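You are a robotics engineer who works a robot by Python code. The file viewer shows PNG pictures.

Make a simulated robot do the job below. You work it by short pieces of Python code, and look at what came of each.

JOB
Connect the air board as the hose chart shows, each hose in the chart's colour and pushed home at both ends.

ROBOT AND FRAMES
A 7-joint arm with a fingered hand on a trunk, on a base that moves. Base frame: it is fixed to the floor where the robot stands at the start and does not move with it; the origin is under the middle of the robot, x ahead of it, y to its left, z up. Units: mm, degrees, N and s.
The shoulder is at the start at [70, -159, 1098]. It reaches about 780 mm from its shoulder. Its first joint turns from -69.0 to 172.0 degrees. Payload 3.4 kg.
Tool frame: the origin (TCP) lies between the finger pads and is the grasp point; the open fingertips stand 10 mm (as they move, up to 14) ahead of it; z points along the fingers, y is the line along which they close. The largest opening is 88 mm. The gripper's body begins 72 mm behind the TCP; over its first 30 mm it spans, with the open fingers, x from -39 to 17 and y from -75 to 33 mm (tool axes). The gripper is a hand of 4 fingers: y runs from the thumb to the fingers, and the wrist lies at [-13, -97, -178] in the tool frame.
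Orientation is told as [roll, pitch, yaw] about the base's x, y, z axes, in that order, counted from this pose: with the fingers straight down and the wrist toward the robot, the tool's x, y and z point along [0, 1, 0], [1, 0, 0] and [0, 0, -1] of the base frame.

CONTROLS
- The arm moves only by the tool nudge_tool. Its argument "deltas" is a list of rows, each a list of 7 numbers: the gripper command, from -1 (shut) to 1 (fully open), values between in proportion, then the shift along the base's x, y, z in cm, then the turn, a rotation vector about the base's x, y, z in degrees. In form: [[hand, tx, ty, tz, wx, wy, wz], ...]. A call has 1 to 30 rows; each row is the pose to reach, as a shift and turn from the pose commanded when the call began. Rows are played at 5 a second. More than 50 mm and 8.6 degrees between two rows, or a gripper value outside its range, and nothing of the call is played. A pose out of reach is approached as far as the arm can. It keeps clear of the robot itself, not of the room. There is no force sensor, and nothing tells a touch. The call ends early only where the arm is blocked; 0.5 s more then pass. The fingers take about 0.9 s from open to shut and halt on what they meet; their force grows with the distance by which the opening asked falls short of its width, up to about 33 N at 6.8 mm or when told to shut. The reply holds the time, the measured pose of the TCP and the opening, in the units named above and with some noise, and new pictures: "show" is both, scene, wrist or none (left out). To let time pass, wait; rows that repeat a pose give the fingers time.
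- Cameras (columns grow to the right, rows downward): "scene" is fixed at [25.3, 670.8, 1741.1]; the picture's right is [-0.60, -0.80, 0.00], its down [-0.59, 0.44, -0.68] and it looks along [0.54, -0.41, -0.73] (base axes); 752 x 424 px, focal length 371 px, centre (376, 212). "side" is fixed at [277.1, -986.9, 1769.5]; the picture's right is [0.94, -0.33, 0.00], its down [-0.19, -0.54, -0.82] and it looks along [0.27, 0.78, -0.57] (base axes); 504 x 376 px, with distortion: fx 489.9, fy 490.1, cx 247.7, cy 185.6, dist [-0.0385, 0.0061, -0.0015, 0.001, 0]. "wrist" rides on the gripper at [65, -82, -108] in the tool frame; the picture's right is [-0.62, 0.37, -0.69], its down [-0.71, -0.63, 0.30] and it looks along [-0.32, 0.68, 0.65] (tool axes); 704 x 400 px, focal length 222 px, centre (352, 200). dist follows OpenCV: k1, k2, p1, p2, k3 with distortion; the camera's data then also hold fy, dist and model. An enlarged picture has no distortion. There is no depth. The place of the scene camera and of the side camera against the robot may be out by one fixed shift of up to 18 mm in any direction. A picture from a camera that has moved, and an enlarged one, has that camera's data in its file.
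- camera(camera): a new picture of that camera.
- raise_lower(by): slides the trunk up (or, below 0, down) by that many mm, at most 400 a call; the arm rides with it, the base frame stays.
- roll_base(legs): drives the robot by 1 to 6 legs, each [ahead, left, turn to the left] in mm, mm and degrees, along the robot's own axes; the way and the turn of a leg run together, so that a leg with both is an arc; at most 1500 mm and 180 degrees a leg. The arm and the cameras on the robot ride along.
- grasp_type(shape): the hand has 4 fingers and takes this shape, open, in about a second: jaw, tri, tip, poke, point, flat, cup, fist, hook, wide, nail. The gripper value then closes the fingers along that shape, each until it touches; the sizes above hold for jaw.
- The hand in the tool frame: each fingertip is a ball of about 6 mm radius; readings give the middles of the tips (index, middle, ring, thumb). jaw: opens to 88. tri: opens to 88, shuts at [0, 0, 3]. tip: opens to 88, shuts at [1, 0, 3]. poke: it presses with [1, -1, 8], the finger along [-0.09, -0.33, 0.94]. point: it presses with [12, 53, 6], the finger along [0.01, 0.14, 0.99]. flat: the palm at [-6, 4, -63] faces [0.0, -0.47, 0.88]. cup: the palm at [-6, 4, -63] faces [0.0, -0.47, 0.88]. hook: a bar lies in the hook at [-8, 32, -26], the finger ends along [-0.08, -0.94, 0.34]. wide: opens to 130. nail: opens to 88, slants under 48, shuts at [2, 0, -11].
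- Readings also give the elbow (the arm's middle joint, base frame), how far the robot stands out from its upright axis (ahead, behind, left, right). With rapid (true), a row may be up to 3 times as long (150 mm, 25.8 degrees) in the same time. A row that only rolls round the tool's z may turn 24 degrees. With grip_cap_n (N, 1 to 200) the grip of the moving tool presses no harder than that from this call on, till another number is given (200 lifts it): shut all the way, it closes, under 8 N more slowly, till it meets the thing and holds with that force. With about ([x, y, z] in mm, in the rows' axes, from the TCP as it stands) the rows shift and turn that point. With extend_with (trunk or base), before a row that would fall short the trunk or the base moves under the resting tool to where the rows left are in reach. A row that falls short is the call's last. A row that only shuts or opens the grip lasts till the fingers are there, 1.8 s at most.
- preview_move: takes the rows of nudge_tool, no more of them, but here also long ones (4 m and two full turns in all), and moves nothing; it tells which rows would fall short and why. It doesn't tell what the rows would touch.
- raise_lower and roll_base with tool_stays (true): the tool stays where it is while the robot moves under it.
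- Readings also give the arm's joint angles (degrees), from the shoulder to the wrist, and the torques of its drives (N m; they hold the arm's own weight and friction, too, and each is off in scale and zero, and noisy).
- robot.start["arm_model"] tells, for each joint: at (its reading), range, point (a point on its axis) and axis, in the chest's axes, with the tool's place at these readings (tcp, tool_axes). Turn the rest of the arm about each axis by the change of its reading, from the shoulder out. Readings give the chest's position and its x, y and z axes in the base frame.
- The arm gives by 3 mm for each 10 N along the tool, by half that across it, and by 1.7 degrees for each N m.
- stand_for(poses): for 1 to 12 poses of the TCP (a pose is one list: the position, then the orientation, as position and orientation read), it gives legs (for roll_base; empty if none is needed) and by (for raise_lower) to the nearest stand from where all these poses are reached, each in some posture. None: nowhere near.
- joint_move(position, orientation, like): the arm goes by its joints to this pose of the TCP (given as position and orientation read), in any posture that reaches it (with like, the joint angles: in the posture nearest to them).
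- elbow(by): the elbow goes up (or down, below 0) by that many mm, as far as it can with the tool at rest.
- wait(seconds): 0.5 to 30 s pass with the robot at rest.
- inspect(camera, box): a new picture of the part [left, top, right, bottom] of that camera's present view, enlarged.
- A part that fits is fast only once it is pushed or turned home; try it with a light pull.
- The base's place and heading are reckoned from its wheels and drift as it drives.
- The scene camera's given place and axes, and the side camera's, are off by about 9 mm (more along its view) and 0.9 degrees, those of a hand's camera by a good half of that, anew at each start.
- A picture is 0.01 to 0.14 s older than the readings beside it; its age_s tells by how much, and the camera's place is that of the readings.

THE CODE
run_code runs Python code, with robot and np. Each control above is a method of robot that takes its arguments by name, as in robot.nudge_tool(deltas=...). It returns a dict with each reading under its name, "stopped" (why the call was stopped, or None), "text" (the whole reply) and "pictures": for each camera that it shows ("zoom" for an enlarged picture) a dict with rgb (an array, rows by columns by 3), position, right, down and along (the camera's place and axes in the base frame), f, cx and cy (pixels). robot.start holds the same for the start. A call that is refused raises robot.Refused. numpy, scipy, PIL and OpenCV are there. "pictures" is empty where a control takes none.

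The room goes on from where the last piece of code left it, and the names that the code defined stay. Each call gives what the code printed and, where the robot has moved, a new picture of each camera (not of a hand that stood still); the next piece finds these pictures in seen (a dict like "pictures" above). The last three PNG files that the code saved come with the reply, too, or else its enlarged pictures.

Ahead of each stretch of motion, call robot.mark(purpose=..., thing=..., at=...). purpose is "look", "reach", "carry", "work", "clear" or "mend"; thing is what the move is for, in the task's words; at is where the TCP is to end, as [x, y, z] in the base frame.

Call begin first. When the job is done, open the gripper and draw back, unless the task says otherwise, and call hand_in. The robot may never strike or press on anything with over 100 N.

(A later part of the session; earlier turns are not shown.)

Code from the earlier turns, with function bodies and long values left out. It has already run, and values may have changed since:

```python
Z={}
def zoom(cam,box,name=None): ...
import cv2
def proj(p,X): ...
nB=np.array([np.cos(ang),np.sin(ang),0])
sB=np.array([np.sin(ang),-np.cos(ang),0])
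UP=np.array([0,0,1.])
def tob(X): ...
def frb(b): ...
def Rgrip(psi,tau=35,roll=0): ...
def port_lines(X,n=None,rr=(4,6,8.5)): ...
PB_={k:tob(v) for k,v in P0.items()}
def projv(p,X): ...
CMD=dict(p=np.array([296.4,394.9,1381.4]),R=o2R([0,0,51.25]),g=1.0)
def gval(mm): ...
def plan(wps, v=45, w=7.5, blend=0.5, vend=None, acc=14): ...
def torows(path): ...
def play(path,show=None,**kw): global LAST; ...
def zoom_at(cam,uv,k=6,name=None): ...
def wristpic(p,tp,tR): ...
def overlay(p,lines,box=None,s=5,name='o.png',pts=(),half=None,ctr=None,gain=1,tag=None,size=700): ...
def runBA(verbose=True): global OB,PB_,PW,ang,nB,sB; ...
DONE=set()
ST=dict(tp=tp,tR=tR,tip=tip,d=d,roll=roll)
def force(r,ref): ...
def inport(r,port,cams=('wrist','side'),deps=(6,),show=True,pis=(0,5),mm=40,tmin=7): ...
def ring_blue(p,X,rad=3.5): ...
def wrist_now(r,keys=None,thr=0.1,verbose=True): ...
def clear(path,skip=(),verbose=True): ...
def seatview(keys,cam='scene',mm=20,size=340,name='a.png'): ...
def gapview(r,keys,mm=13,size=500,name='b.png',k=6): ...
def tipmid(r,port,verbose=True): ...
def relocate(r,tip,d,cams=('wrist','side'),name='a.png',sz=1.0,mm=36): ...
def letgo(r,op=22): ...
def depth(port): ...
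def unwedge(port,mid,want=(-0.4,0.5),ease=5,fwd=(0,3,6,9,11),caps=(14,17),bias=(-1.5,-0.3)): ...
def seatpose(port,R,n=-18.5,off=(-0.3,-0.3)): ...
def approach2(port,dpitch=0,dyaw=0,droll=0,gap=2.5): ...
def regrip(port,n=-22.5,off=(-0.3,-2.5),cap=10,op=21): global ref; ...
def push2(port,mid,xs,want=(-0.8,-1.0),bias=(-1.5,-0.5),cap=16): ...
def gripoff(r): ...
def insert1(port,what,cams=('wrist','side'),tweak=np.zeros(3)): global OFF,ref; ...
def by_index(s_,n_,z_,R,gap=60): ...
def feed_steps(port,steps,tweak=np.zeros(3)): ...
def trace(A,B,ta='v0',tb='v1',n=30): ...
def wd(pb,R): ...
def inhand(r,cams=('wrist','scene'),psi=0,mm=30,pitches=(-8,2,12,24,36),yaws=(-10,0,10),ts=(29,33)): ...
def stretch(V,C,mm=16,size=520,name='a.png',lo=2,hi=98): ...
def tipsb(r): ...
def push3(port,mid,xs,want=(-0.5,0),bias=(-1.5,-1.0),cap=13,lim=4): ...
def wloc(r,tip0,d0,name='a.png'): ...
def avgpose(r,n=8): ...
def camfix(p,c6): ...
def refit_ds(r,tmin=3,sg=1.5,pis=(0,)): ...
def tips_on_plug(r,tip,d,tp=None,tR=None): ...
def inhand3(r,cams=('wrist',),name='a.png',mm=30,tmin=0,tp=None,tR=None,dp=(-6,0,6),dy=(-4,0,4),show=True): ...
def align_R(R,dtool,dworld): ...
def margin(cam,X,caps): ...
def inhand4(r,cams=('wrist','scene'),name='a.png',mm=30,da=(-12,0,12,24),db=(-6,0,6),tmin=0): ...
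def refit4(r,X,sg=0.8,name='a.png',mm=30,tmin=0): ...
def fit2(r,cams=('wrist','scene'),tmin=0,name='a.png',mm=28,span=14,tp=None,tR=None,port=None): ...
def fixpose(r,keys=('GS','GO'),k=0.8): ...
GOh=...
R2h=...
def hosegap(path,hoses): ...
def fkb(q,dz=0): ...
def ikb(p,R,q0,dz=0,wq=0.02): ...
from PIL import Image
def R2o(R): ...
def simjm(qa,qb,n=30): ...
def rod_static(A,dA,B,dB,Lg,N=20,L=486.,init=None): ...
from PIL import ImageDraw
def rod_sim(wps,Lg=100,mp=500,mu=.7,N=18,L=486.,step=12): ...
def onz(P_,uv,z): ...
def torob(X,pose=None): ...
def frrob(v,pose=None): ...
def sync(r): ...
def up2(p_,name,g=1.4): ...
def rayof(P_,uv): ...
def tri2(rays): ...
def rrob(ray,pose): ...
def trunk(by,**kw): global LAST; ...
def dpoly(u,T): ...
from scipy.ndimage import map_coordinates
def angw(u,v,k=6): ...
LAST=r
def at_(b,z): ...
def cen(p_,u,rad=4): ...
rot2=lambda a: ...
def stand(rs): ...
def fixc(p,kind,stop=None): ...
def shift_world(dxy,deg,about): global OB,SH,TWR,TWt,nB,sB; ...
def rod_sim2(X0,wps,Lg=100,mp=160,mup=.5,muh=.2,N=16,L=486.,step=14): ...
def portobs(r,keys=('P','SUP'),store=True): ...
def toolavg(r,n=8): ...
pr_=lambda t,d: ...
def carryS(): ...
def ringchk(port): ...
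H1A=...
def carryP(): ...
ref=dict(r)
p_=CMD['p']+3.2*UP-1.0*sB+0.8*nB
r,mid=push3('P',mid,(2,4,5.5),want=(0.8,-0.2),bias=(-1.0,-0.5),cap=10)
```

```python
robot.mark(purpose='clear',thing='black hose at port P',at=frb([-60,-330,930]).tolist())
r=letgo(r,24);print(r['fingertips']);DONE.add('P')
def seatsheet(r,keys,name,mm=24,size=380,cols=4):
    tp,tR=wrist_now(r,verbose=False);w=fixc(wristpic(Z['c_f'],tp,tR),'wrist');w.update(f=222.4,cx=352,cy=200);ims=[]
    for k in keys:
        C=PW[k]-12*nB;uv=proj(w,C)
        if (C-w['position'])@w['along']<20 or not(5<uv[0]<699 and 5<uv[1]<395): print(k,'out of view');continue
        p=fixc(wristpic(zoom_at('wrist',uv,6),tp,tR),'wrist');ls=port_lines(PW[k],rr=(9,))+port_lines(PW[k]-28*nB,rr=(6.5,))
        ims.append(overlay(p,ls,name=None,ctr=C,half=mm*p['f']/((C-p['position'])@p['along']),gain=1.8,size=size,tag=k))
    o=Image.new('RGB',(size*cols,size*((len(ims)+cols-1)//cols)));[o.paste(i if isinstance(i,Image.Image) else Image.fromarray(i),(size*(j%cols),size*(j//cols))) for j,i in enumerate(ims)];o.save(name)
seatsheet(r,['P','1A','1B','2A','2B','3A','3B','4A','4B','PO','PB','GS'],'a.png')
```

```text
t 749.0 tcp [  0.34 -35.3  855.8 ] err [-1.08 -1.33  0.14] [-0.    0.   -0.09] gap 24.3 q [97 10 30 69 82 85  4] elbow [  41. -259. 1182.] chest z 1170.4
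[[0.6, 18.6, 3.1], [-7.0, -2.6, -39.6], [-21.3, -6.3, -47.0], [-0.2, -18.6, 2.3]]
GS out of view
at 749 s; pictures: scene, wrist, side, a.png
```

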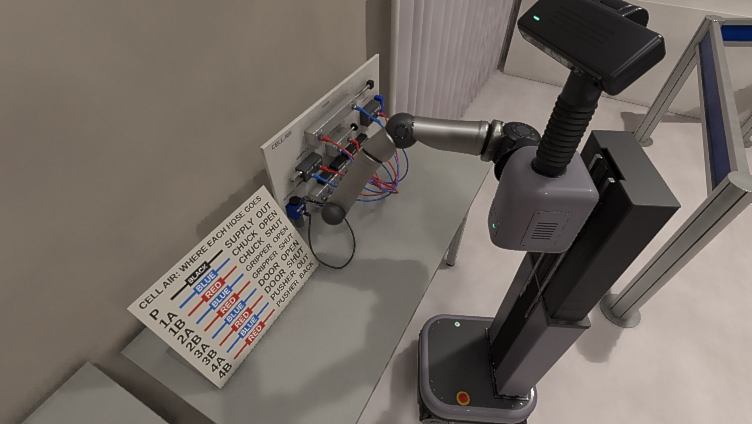

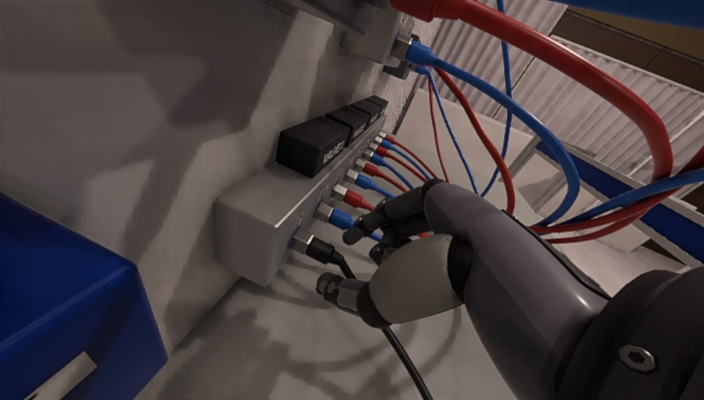

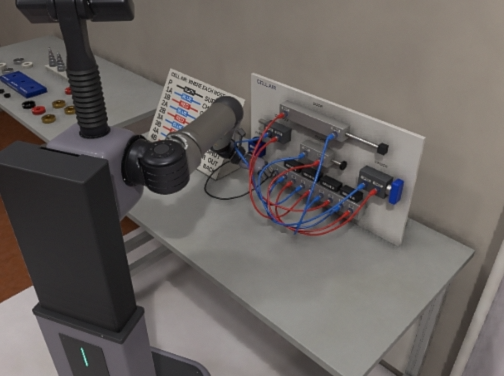

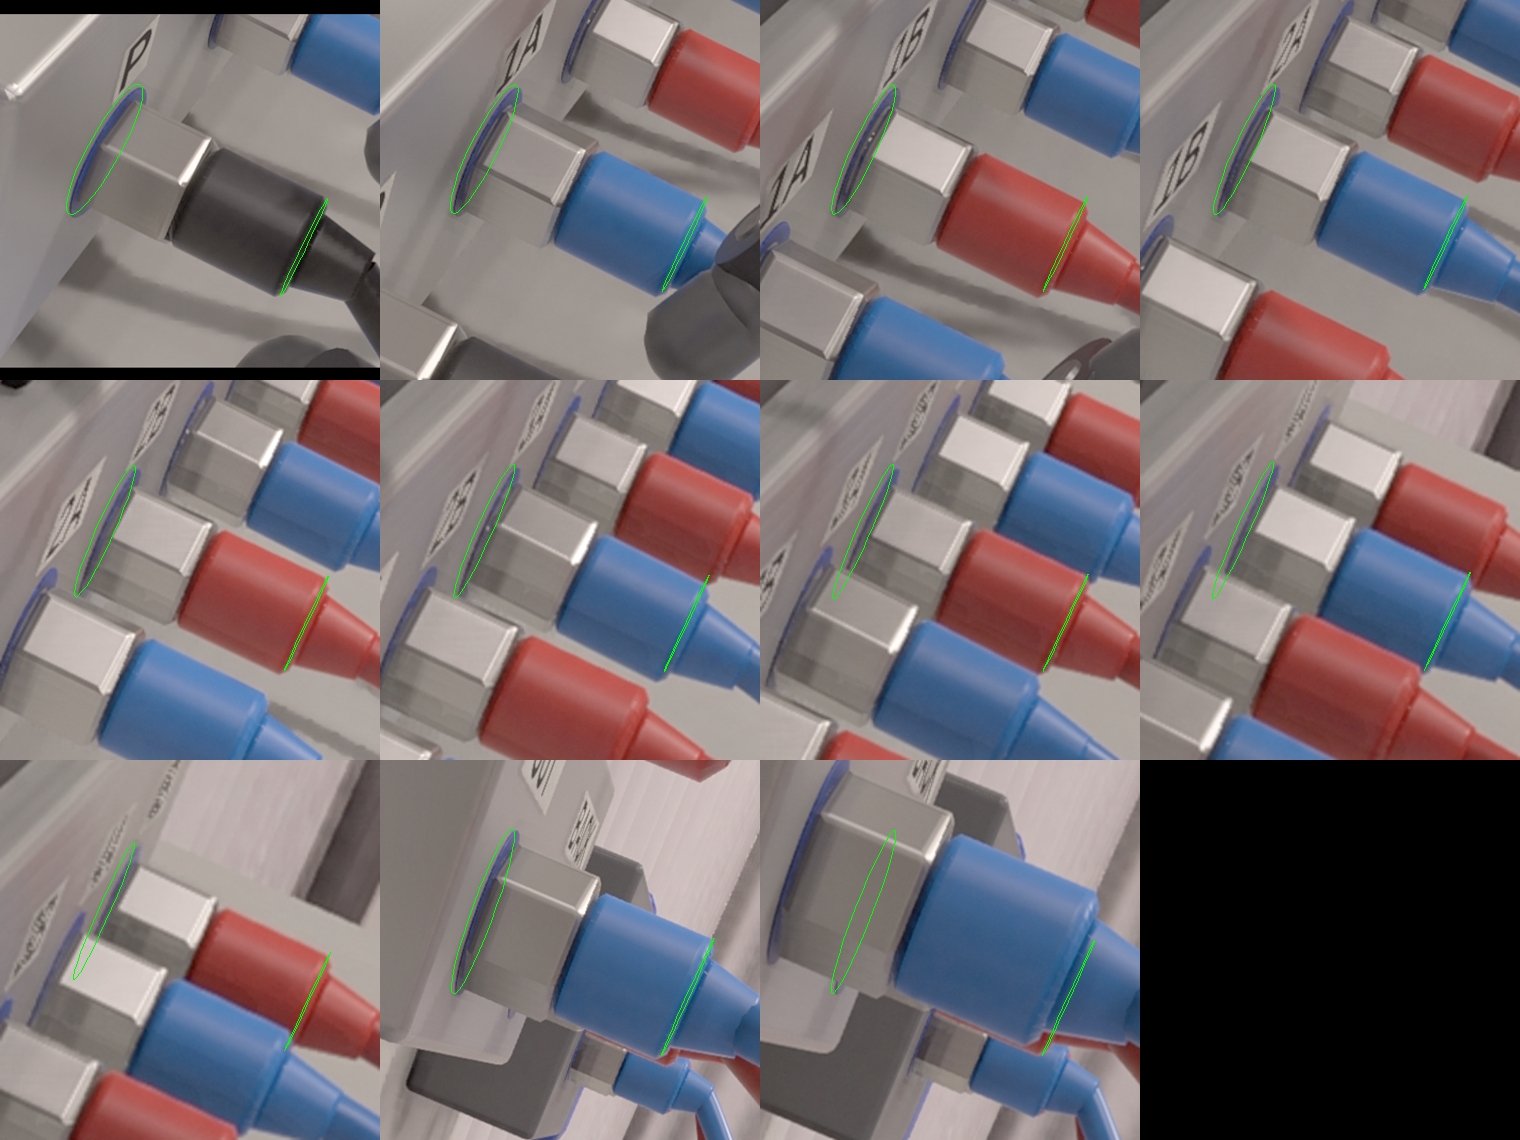

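```python
gapview(r,['1A','1B','3A'],mm=12,size=520,name='b.png')
tp_,tR_=wrist_now(r,verbose=False);w_=fixc(wristpic(Z['c_f'],tp_,tR_),'wrist');w_.update(f=222.4,cx=352,cy=200)
def profile(p,k,ts=np.arange(-4,34,0.05)):
    # brightness/colour along the line on the plug's surface that faces the camera
    v=p['position']-PW[k];v-=nB*(v@nB);v/=np.linalg.norm(v);w=np.cross(v,nB);out=[]
    for a in np.radians([-20,-10,0,10,20]):
        U=projv(p,PW[k]-ts[:,None]*nB+6.5*(np.cos(a)*v+np.sin(a)*w))-.5;out.append([map_coordinates(p['rgb'][...,c].astype(float),[U[:,1],U[:,0]],order=1,mode='nearest') for c in range(3)])
    return ts,np.mean(out,0)
for k in ['P','1A','1B','2A','2B','3A','3B','4A','4B','PO']:
    p_=fixc(wristpic(zoom_at('wrist',proj(w_,PW[k]-12*nB),6),tp_,tR_),'wrist');ts,c3=profile(p_,k)
    sat=np.abs(c3[0]-c3[2])/(c3.mean(0)+10) if k!='P' else -np.log(c3.mean(0)+10)
    m=(ts>9)&(ts<16);g=np.gradient(np.convolve(sat,np.ones(7)/7,'same'));u1,sc_=ring_blue(p_,PW[k],1.5);o_,dd_=rayof(p_,u1);e=o_+dd_*((PW[k]-o_)@dd_)-PW[k]
    print(k,'sleeve starts %.2f'%ts[m][np.argmax(g[m])],'ring off n %.2f (%.2f)'%(e@nB,sc_))
```

```text
P sleeve starts 12.30 ring off n -0.47 (0.20)
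1A sleeve starts 12.90 ring off n -0.49 (0.17)
1B sleeve starts 13.15 ring off n -0.52 (0.14)
2A sleeve starts 13.05 ring off n -0.57 (0.14)
2B sleeve starts 12.85 ring off n -0.66 (0.10)
3A sleeve starts 13.30 ring off n -0.61 (0.10)
3B sleeve starts 12.80 ring off n -0.76 (0.07)
4A sleeve starts 13.10 ring off n -0.74 (0.06)
4B sleeve starts 13.05 ring off n -0.84 (0.02)
PO sleeve starts 12.70 ring off n -0.49 (0.14)
at 749 s; pictures: b.png
```

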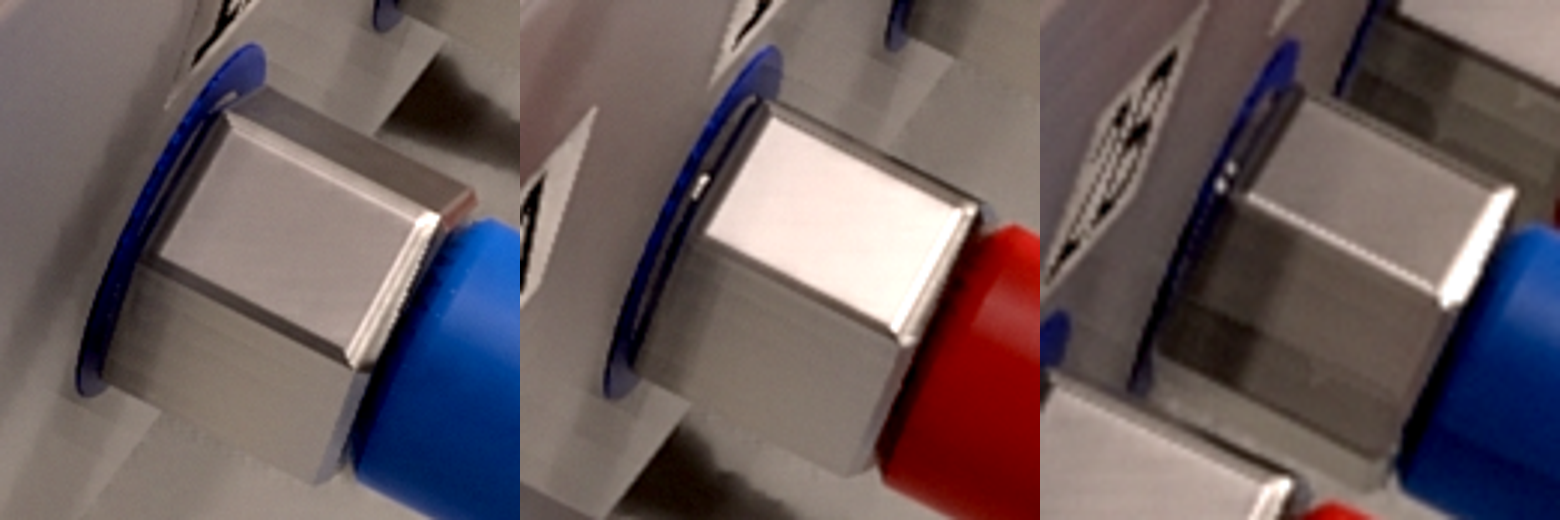

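```python
c_=CMD['p'].copy()
out_=[(c_+9*UP-14*nB-1*sB,CMD['R'],gval(26),10),(frb([-22,-150,862]),Rgrip(0,34,-16),gval(26),34),(frb([-40,-290,872]),Rgrip(5,30,-10),gval(50),42),(frb([-110,-370,950]),Rgrip(20,20,0),1.0,42)]
path=plan(out_,v=42);print(len(path));clear(path,skip=('P',));print(hosegap(path,[GOh,R2h,H1A]));print(robot.preview_move(deltas=torows(path))['text'])
```

```text
14
clear [('plug1A', (np.float64(22.5), 'kn2', 0)), ('man', (np.float64(39.6), 'ix', 0)), ('sup', (np.float64(42.9), 'cam', 0)), ('plugGO', (np.float64(47.5), 'palm', 0))]
(np.float64(20.0), 'w2', 1, 0)
every row is in reach
fingertips at the last pose, as now bent (base frame): [[469.0, 233.0, 947.0], [438.0, 233.0, 985.0], [425.0, 224.0, 987.0], [441.0, 259.0, 948.0]]
at 749 s; pictures: scene, wrist, side
```

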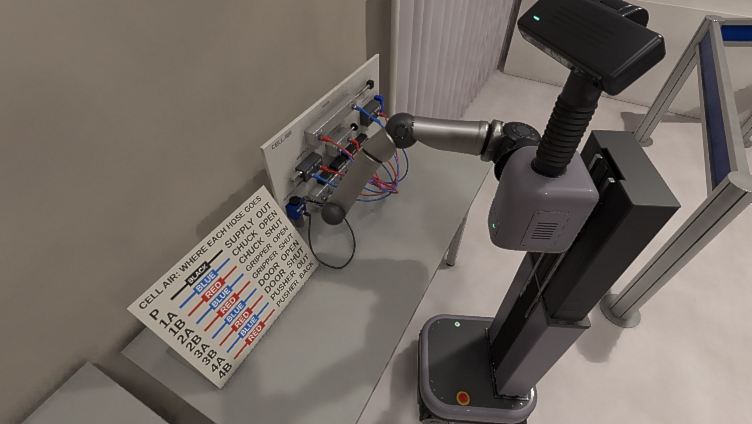

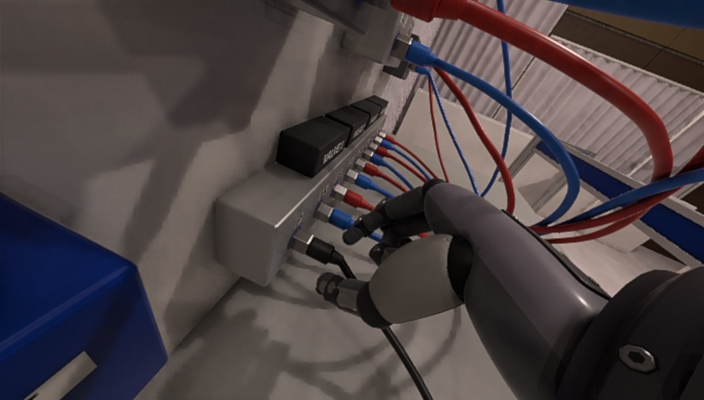

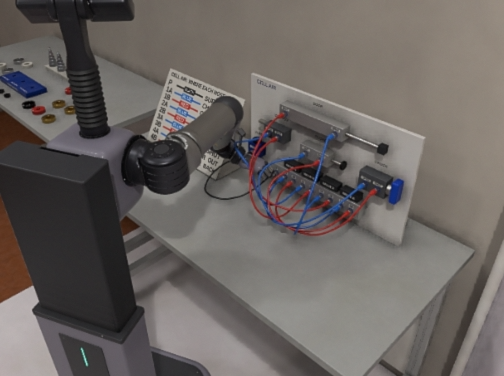

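```python
def rect(k,tp,tR,res=0.04):
    w=fixc(wristpic(Z['c_f'],tp,tR),'wrist');w.update(f=222.4,cx=352,cy=200);p=fixc(wristpic(zoom_at('wrist',proj(w,PW[k]-12*nB),6),tp,tR),'wrist')
    v=p['position']-PW[k];v-=nB*(v@nB);v/=np.linalg.norm(v);l=np.cross(v,nB);T_,L_=np.meshgrid(np.arange(-3,32,res),np.arange(-11,11,res))
    U=(projv(p,PW[k]-T_[...,None]*nB+L_[...,None]*l)-.5).astype(np.float32);return cv2.remap(p['rgb'],U[...,0],U[...,1],cv2.INTER_CUBIC)
keys=['P','1A','1B','2A','2B','3A','3B','PO'];RI={k:rect(k,tp_,tR_) for k in keys};h_,w2_=RI['P'].shape[:2]
for nm,ks in (('a.png',keys[:4]),('b.png',keys[4:])):
    o=Image.new('RGB',(w2_*2,h_*2))
    for j,k in enumerate(ks):
        im=Image.fromarray((255*(RI[k]/255.)**(1/1.7)).astype(np.uint8));dr=ImageDraw.Draw(im);dr.text((5,5),k,fill=(255,255,0))
        for t_ in (0,12,28):
            x=(t_+3)/.04;dr.line([x,0,x,60],fill=(0,255,0));dr.line([x,h_-60,x,h_],fill=(0,255,0))
        o.paste(im,(w2_*(j%2),h_*(j//2)))
    o.save(nm)
```

```text
at 749 s; pictures: a.png, b.png
```

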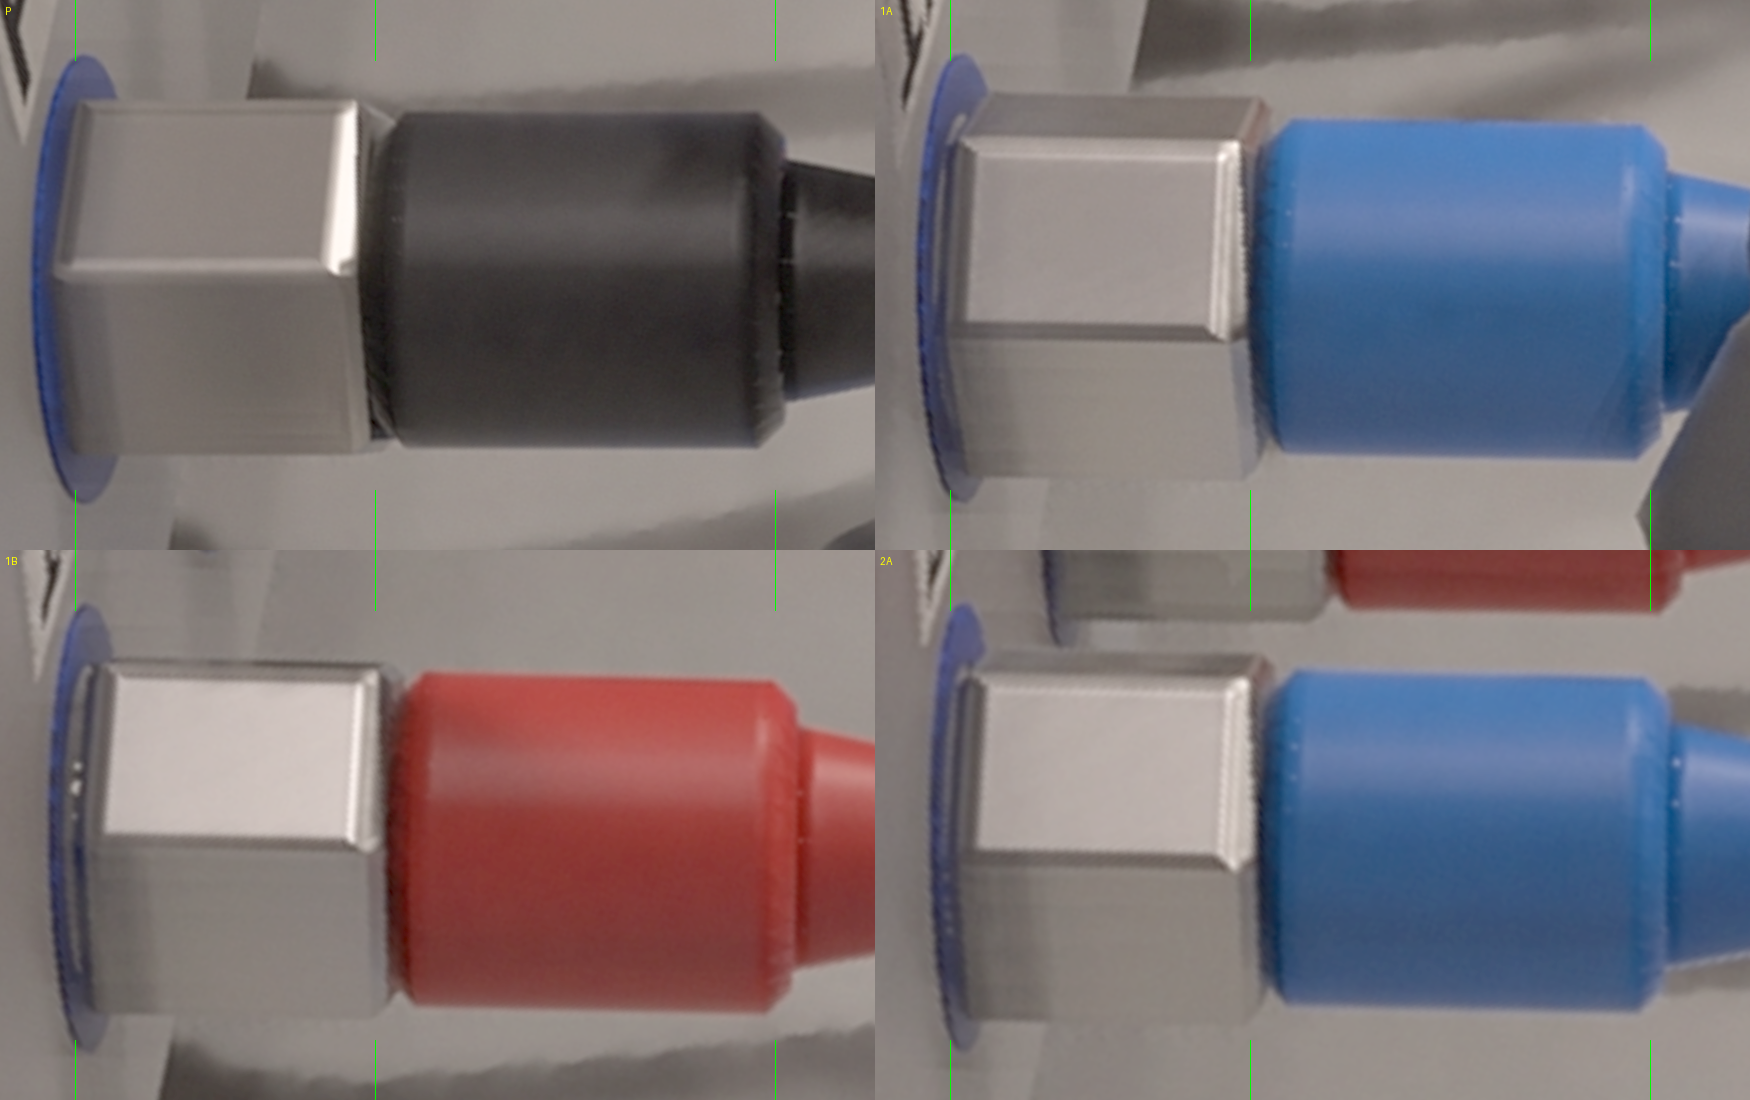

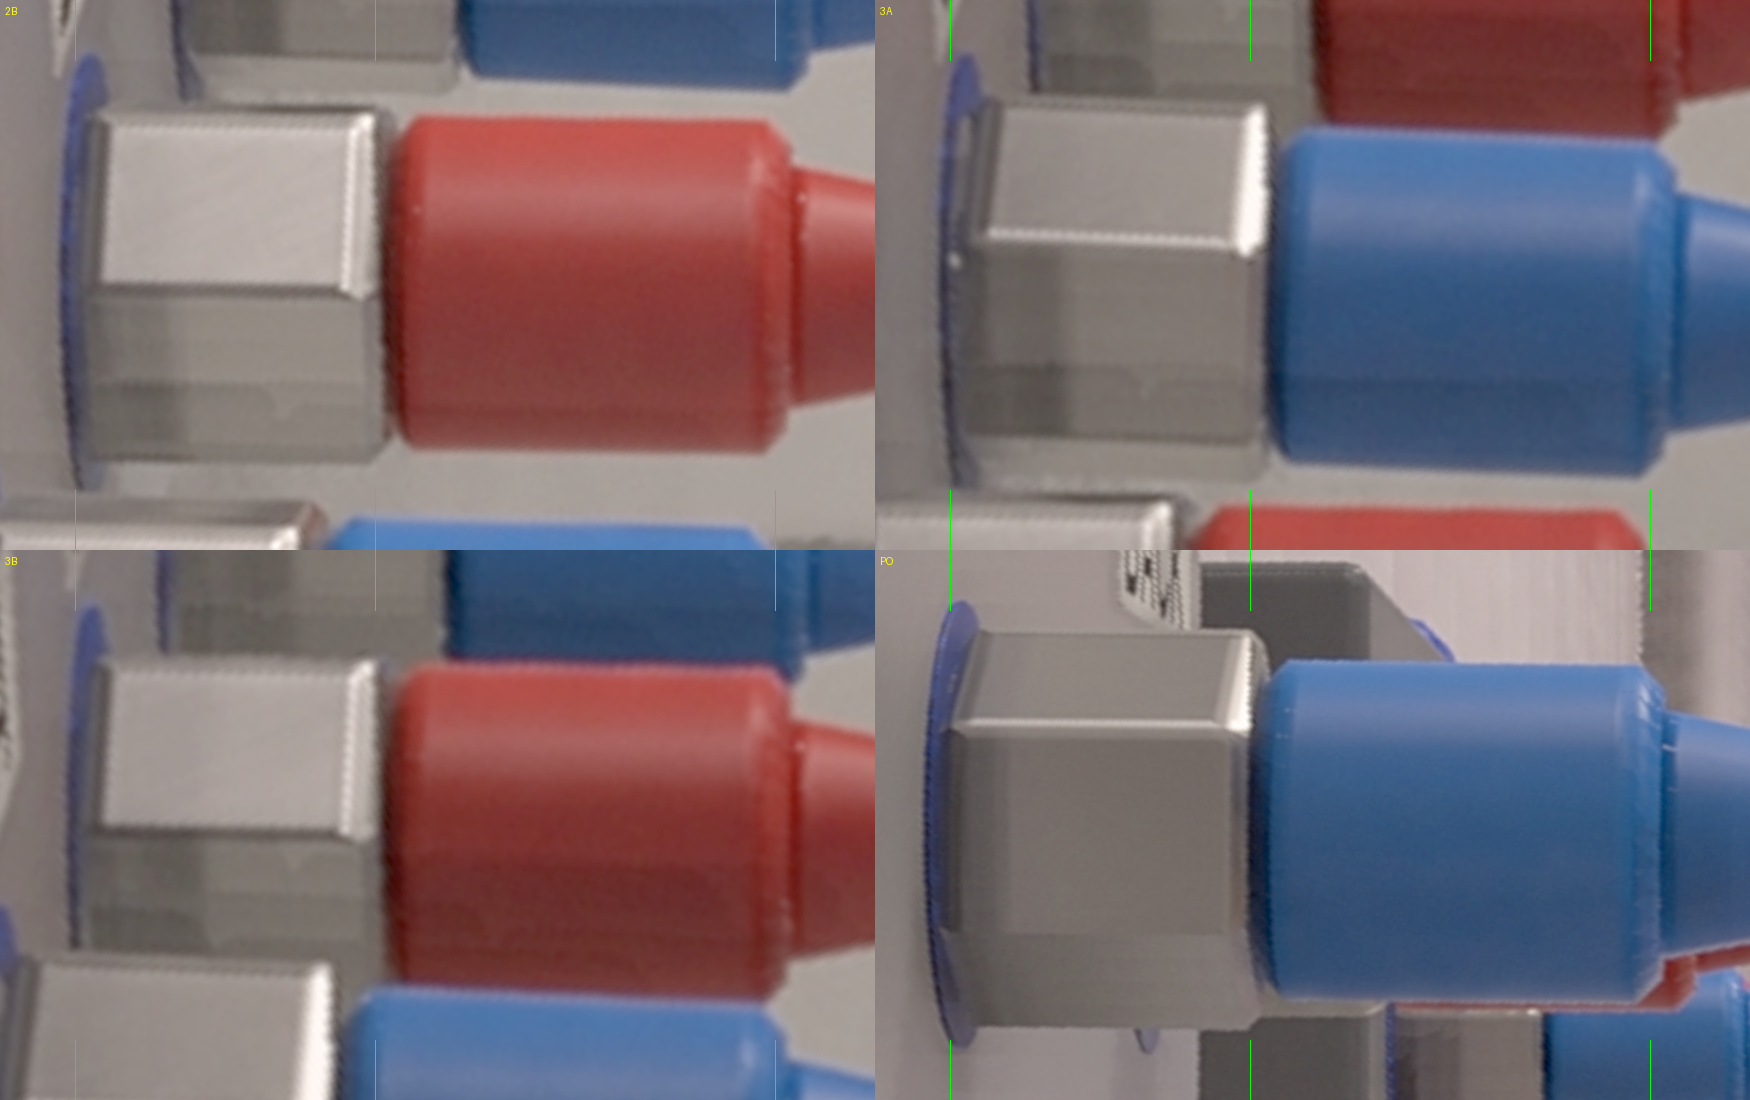

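```python
robot.mark(purpose='clear',thing='black hose at port P',at=path[-1][0].tolist())
r=play(path)
seatview(['SUP','GO','GS','DS','DO'],cam='scene',mm=24,size=330,name='a.png');seatview(['PO','PB','CO','CS','P'],cam='scene',mm=24,size=330,name='b.png')
up2(zoom('scene',[255,70,455,283]),'c.png',1.35)
```

```text
t 753.1 tcp [-111.33 -370.83  950.7 ] err [-1.33 -0.83  0.7 ] [-0.14 -0.    0.01] gap 82.5 q [113   1  64 125 102  98  37] elbow [  -2. -300. 1272.] chest z 1170.3
at 753 s; pictures: scene, wrist, side, a.png, b.png, c.png
```

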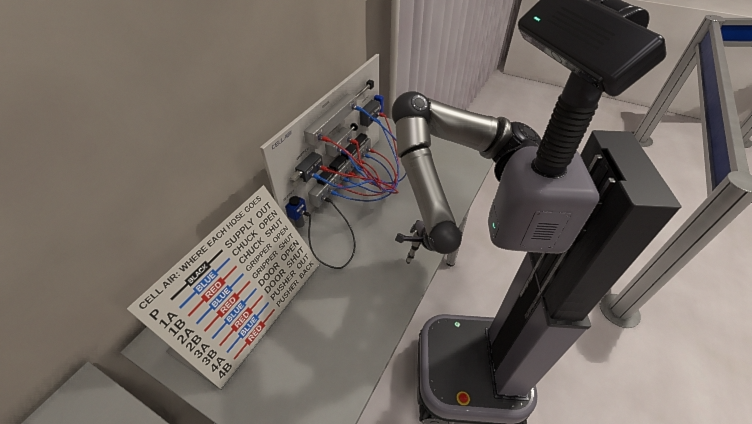

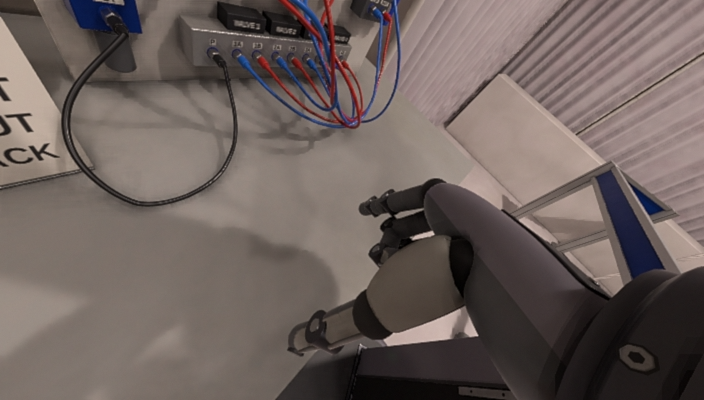

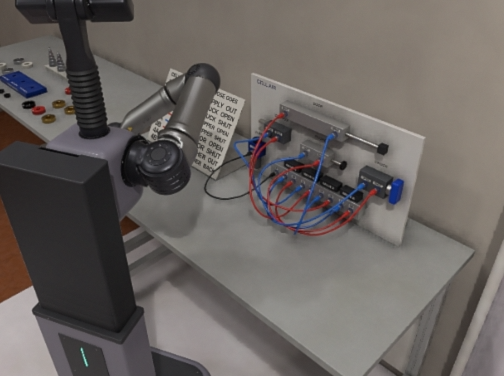

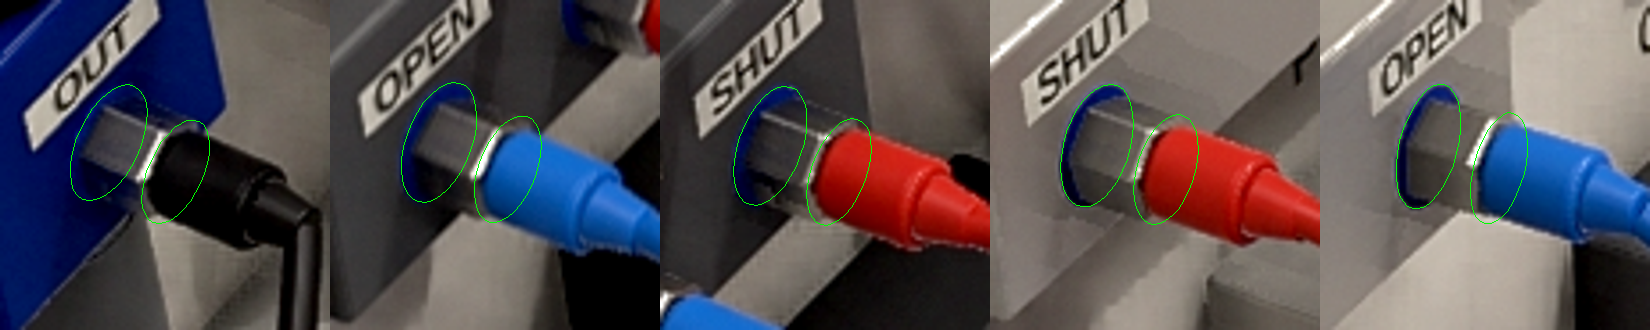

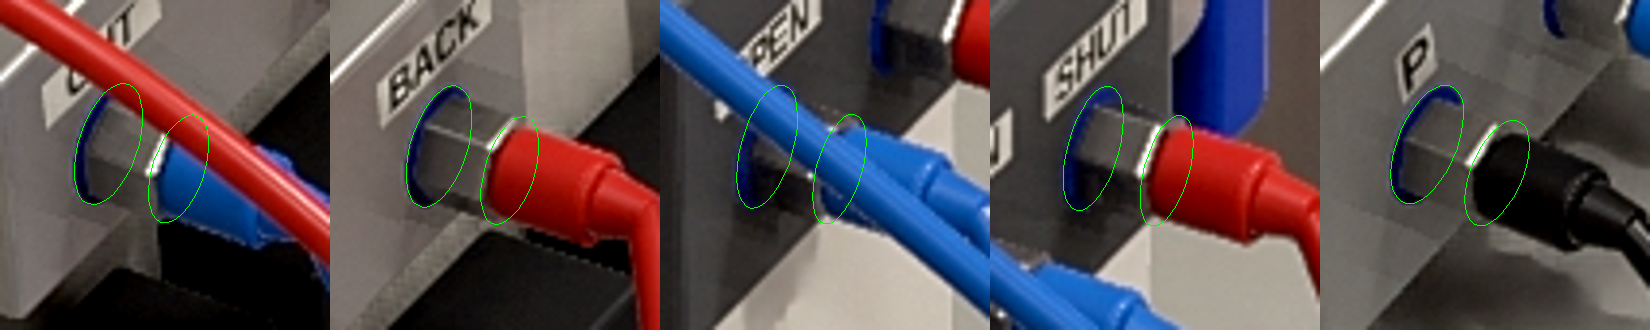

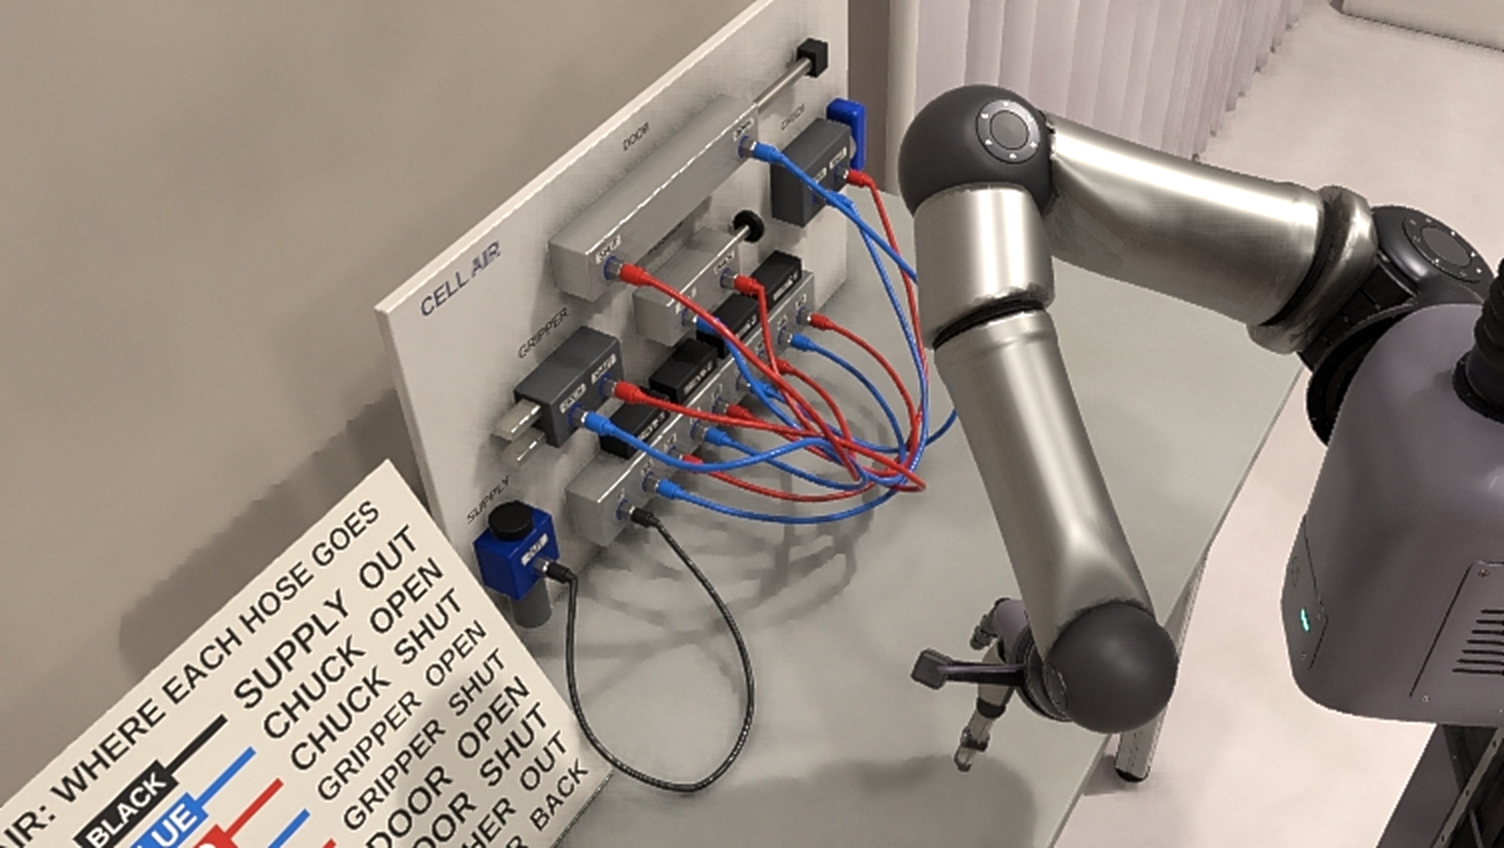

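```python
up2(zoom('side',[225,100,415,242]),'a.png',1.3)
a=robot.start['pictures']['scene']['rgb'].astype(float).mean(2);b=robot.camera(camera='scene')['pictures']['scene']['rgb'].astype(float).mean(2)
Image.fromarray(np.clip(np.dstack([a,b,b])*1.3,0,255).astype(np.uint8)).resize((1504,848),Image.LANCZOS).save('b.png')
print(LAST['finger_gap'],tob(LAST['position']))
```

```text
82.5 [-111.33 -370.83  950.7 ]
at 753 s; pictures: a.png, b.png
```

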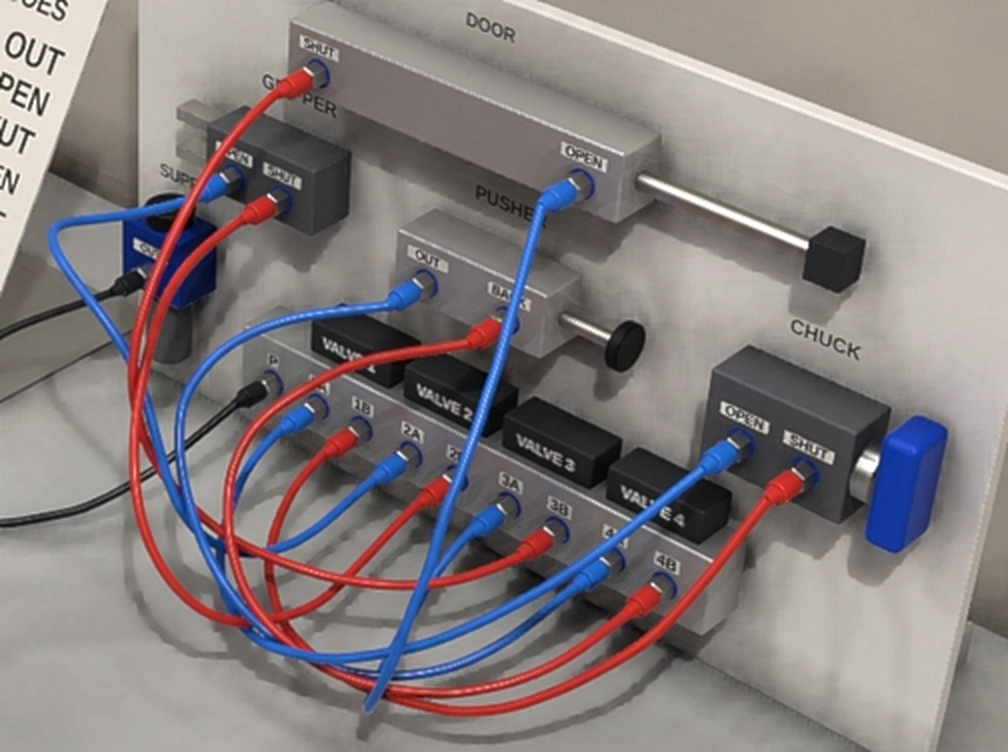

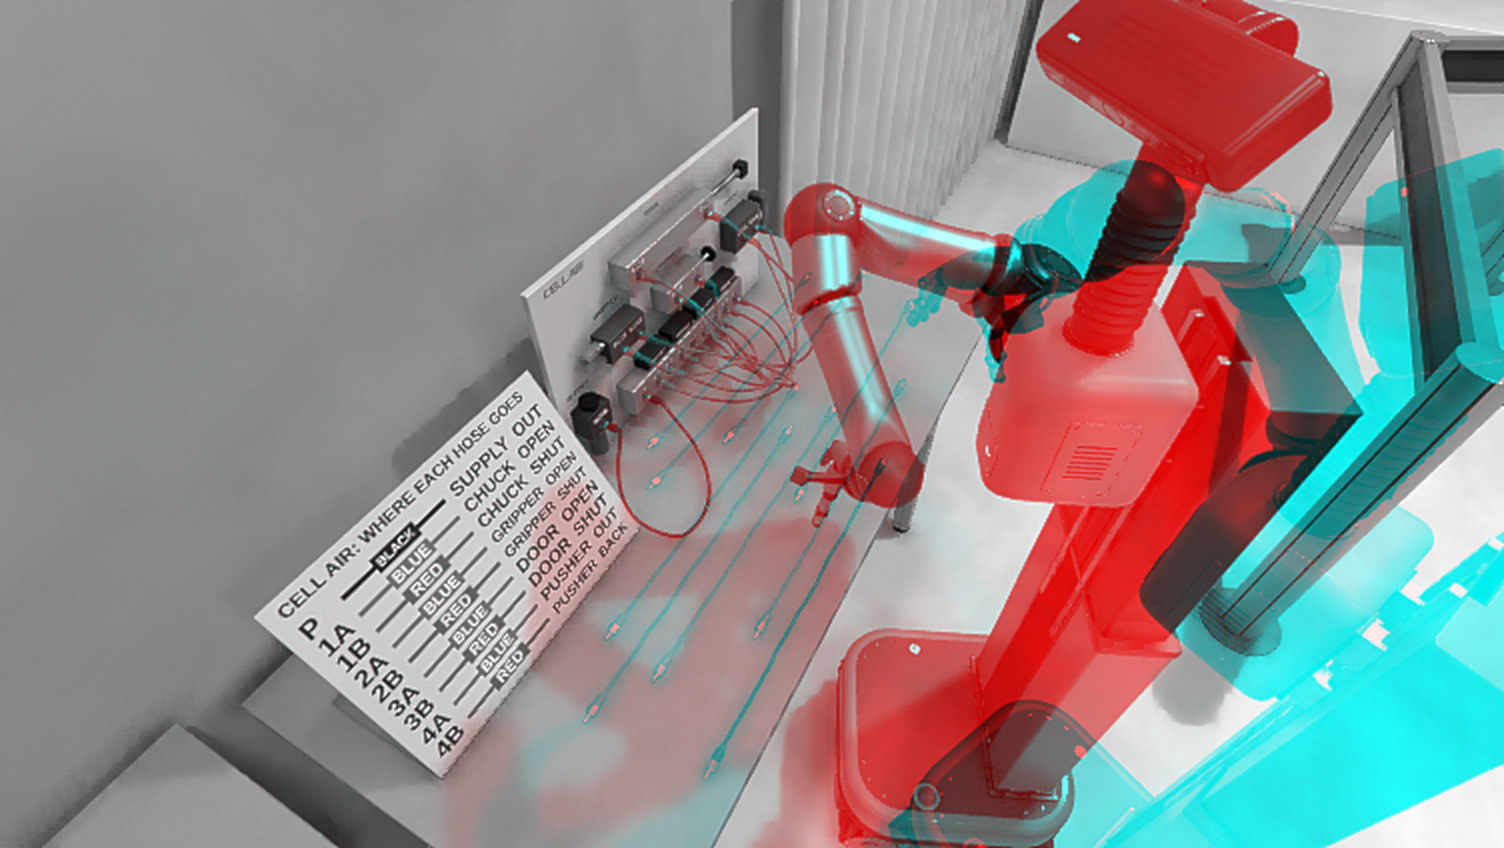

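```python
from PIL import Image
a = robot.camera(camera="side")
b = robot.camera(camera="scene")
c = robot.camera(camera="wrist")
for n, r in (("side", a), ("scene", b), ("wrist", c)):
    im = Image.fromarray(np.asarray(r["pictures"][n]["rgb"]).astype("uint8"))
    im = im.resize((im.width*2, im.height*2), Image.LANCZOS)
    im.save(f"final_{n}.png")
print(c["text"][:800])
```

```text
taken
at 753 s; pictures: final_side.png, final_scene.png, final_wrist.png
```

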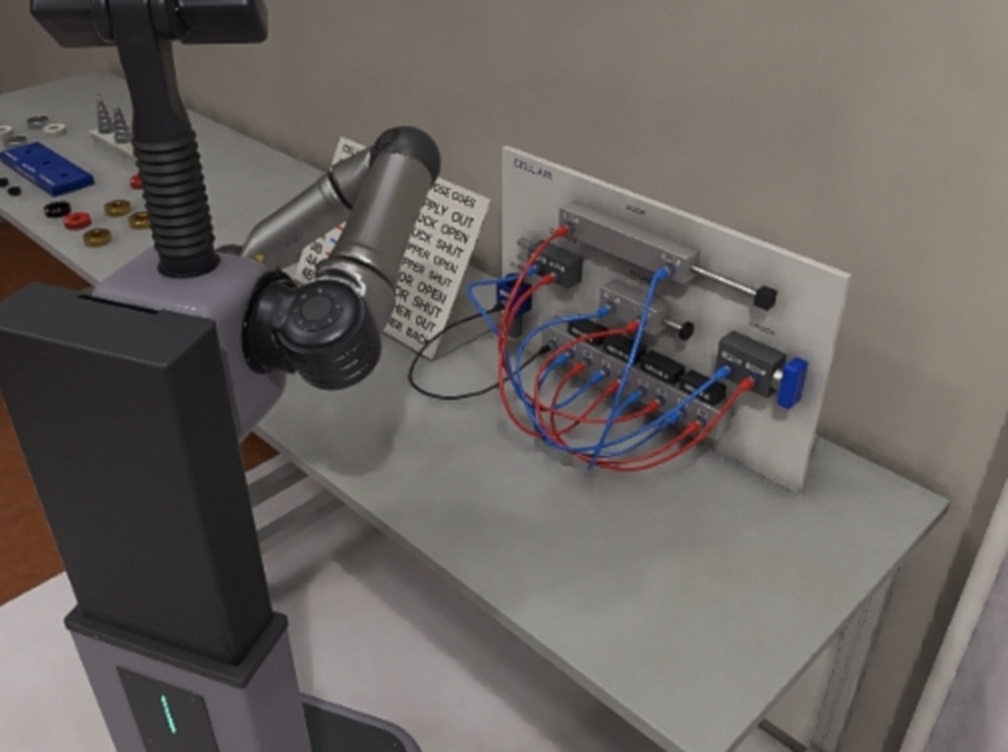

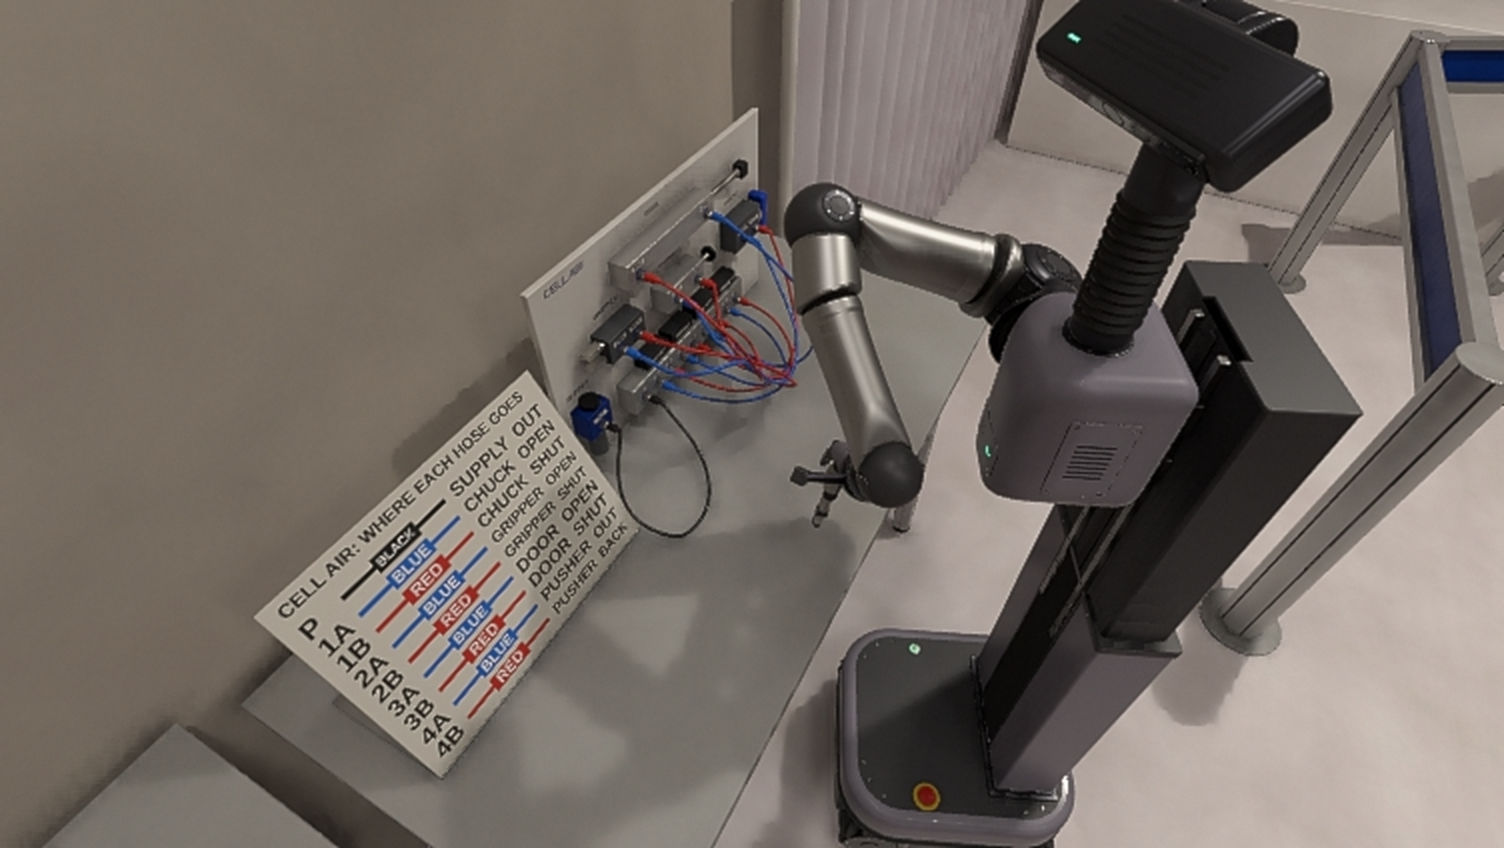

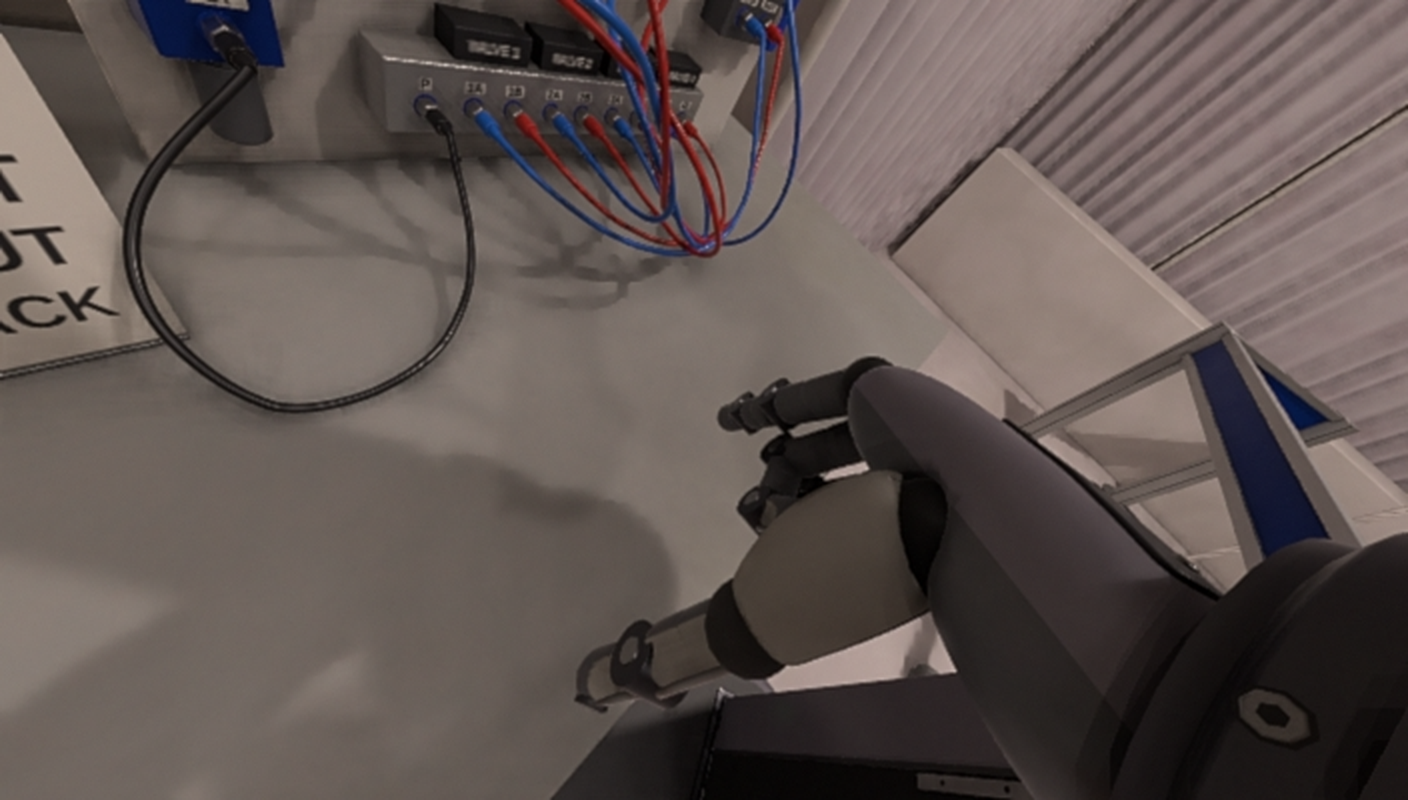

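Request:
hand_in()

```text
Handed in.
```

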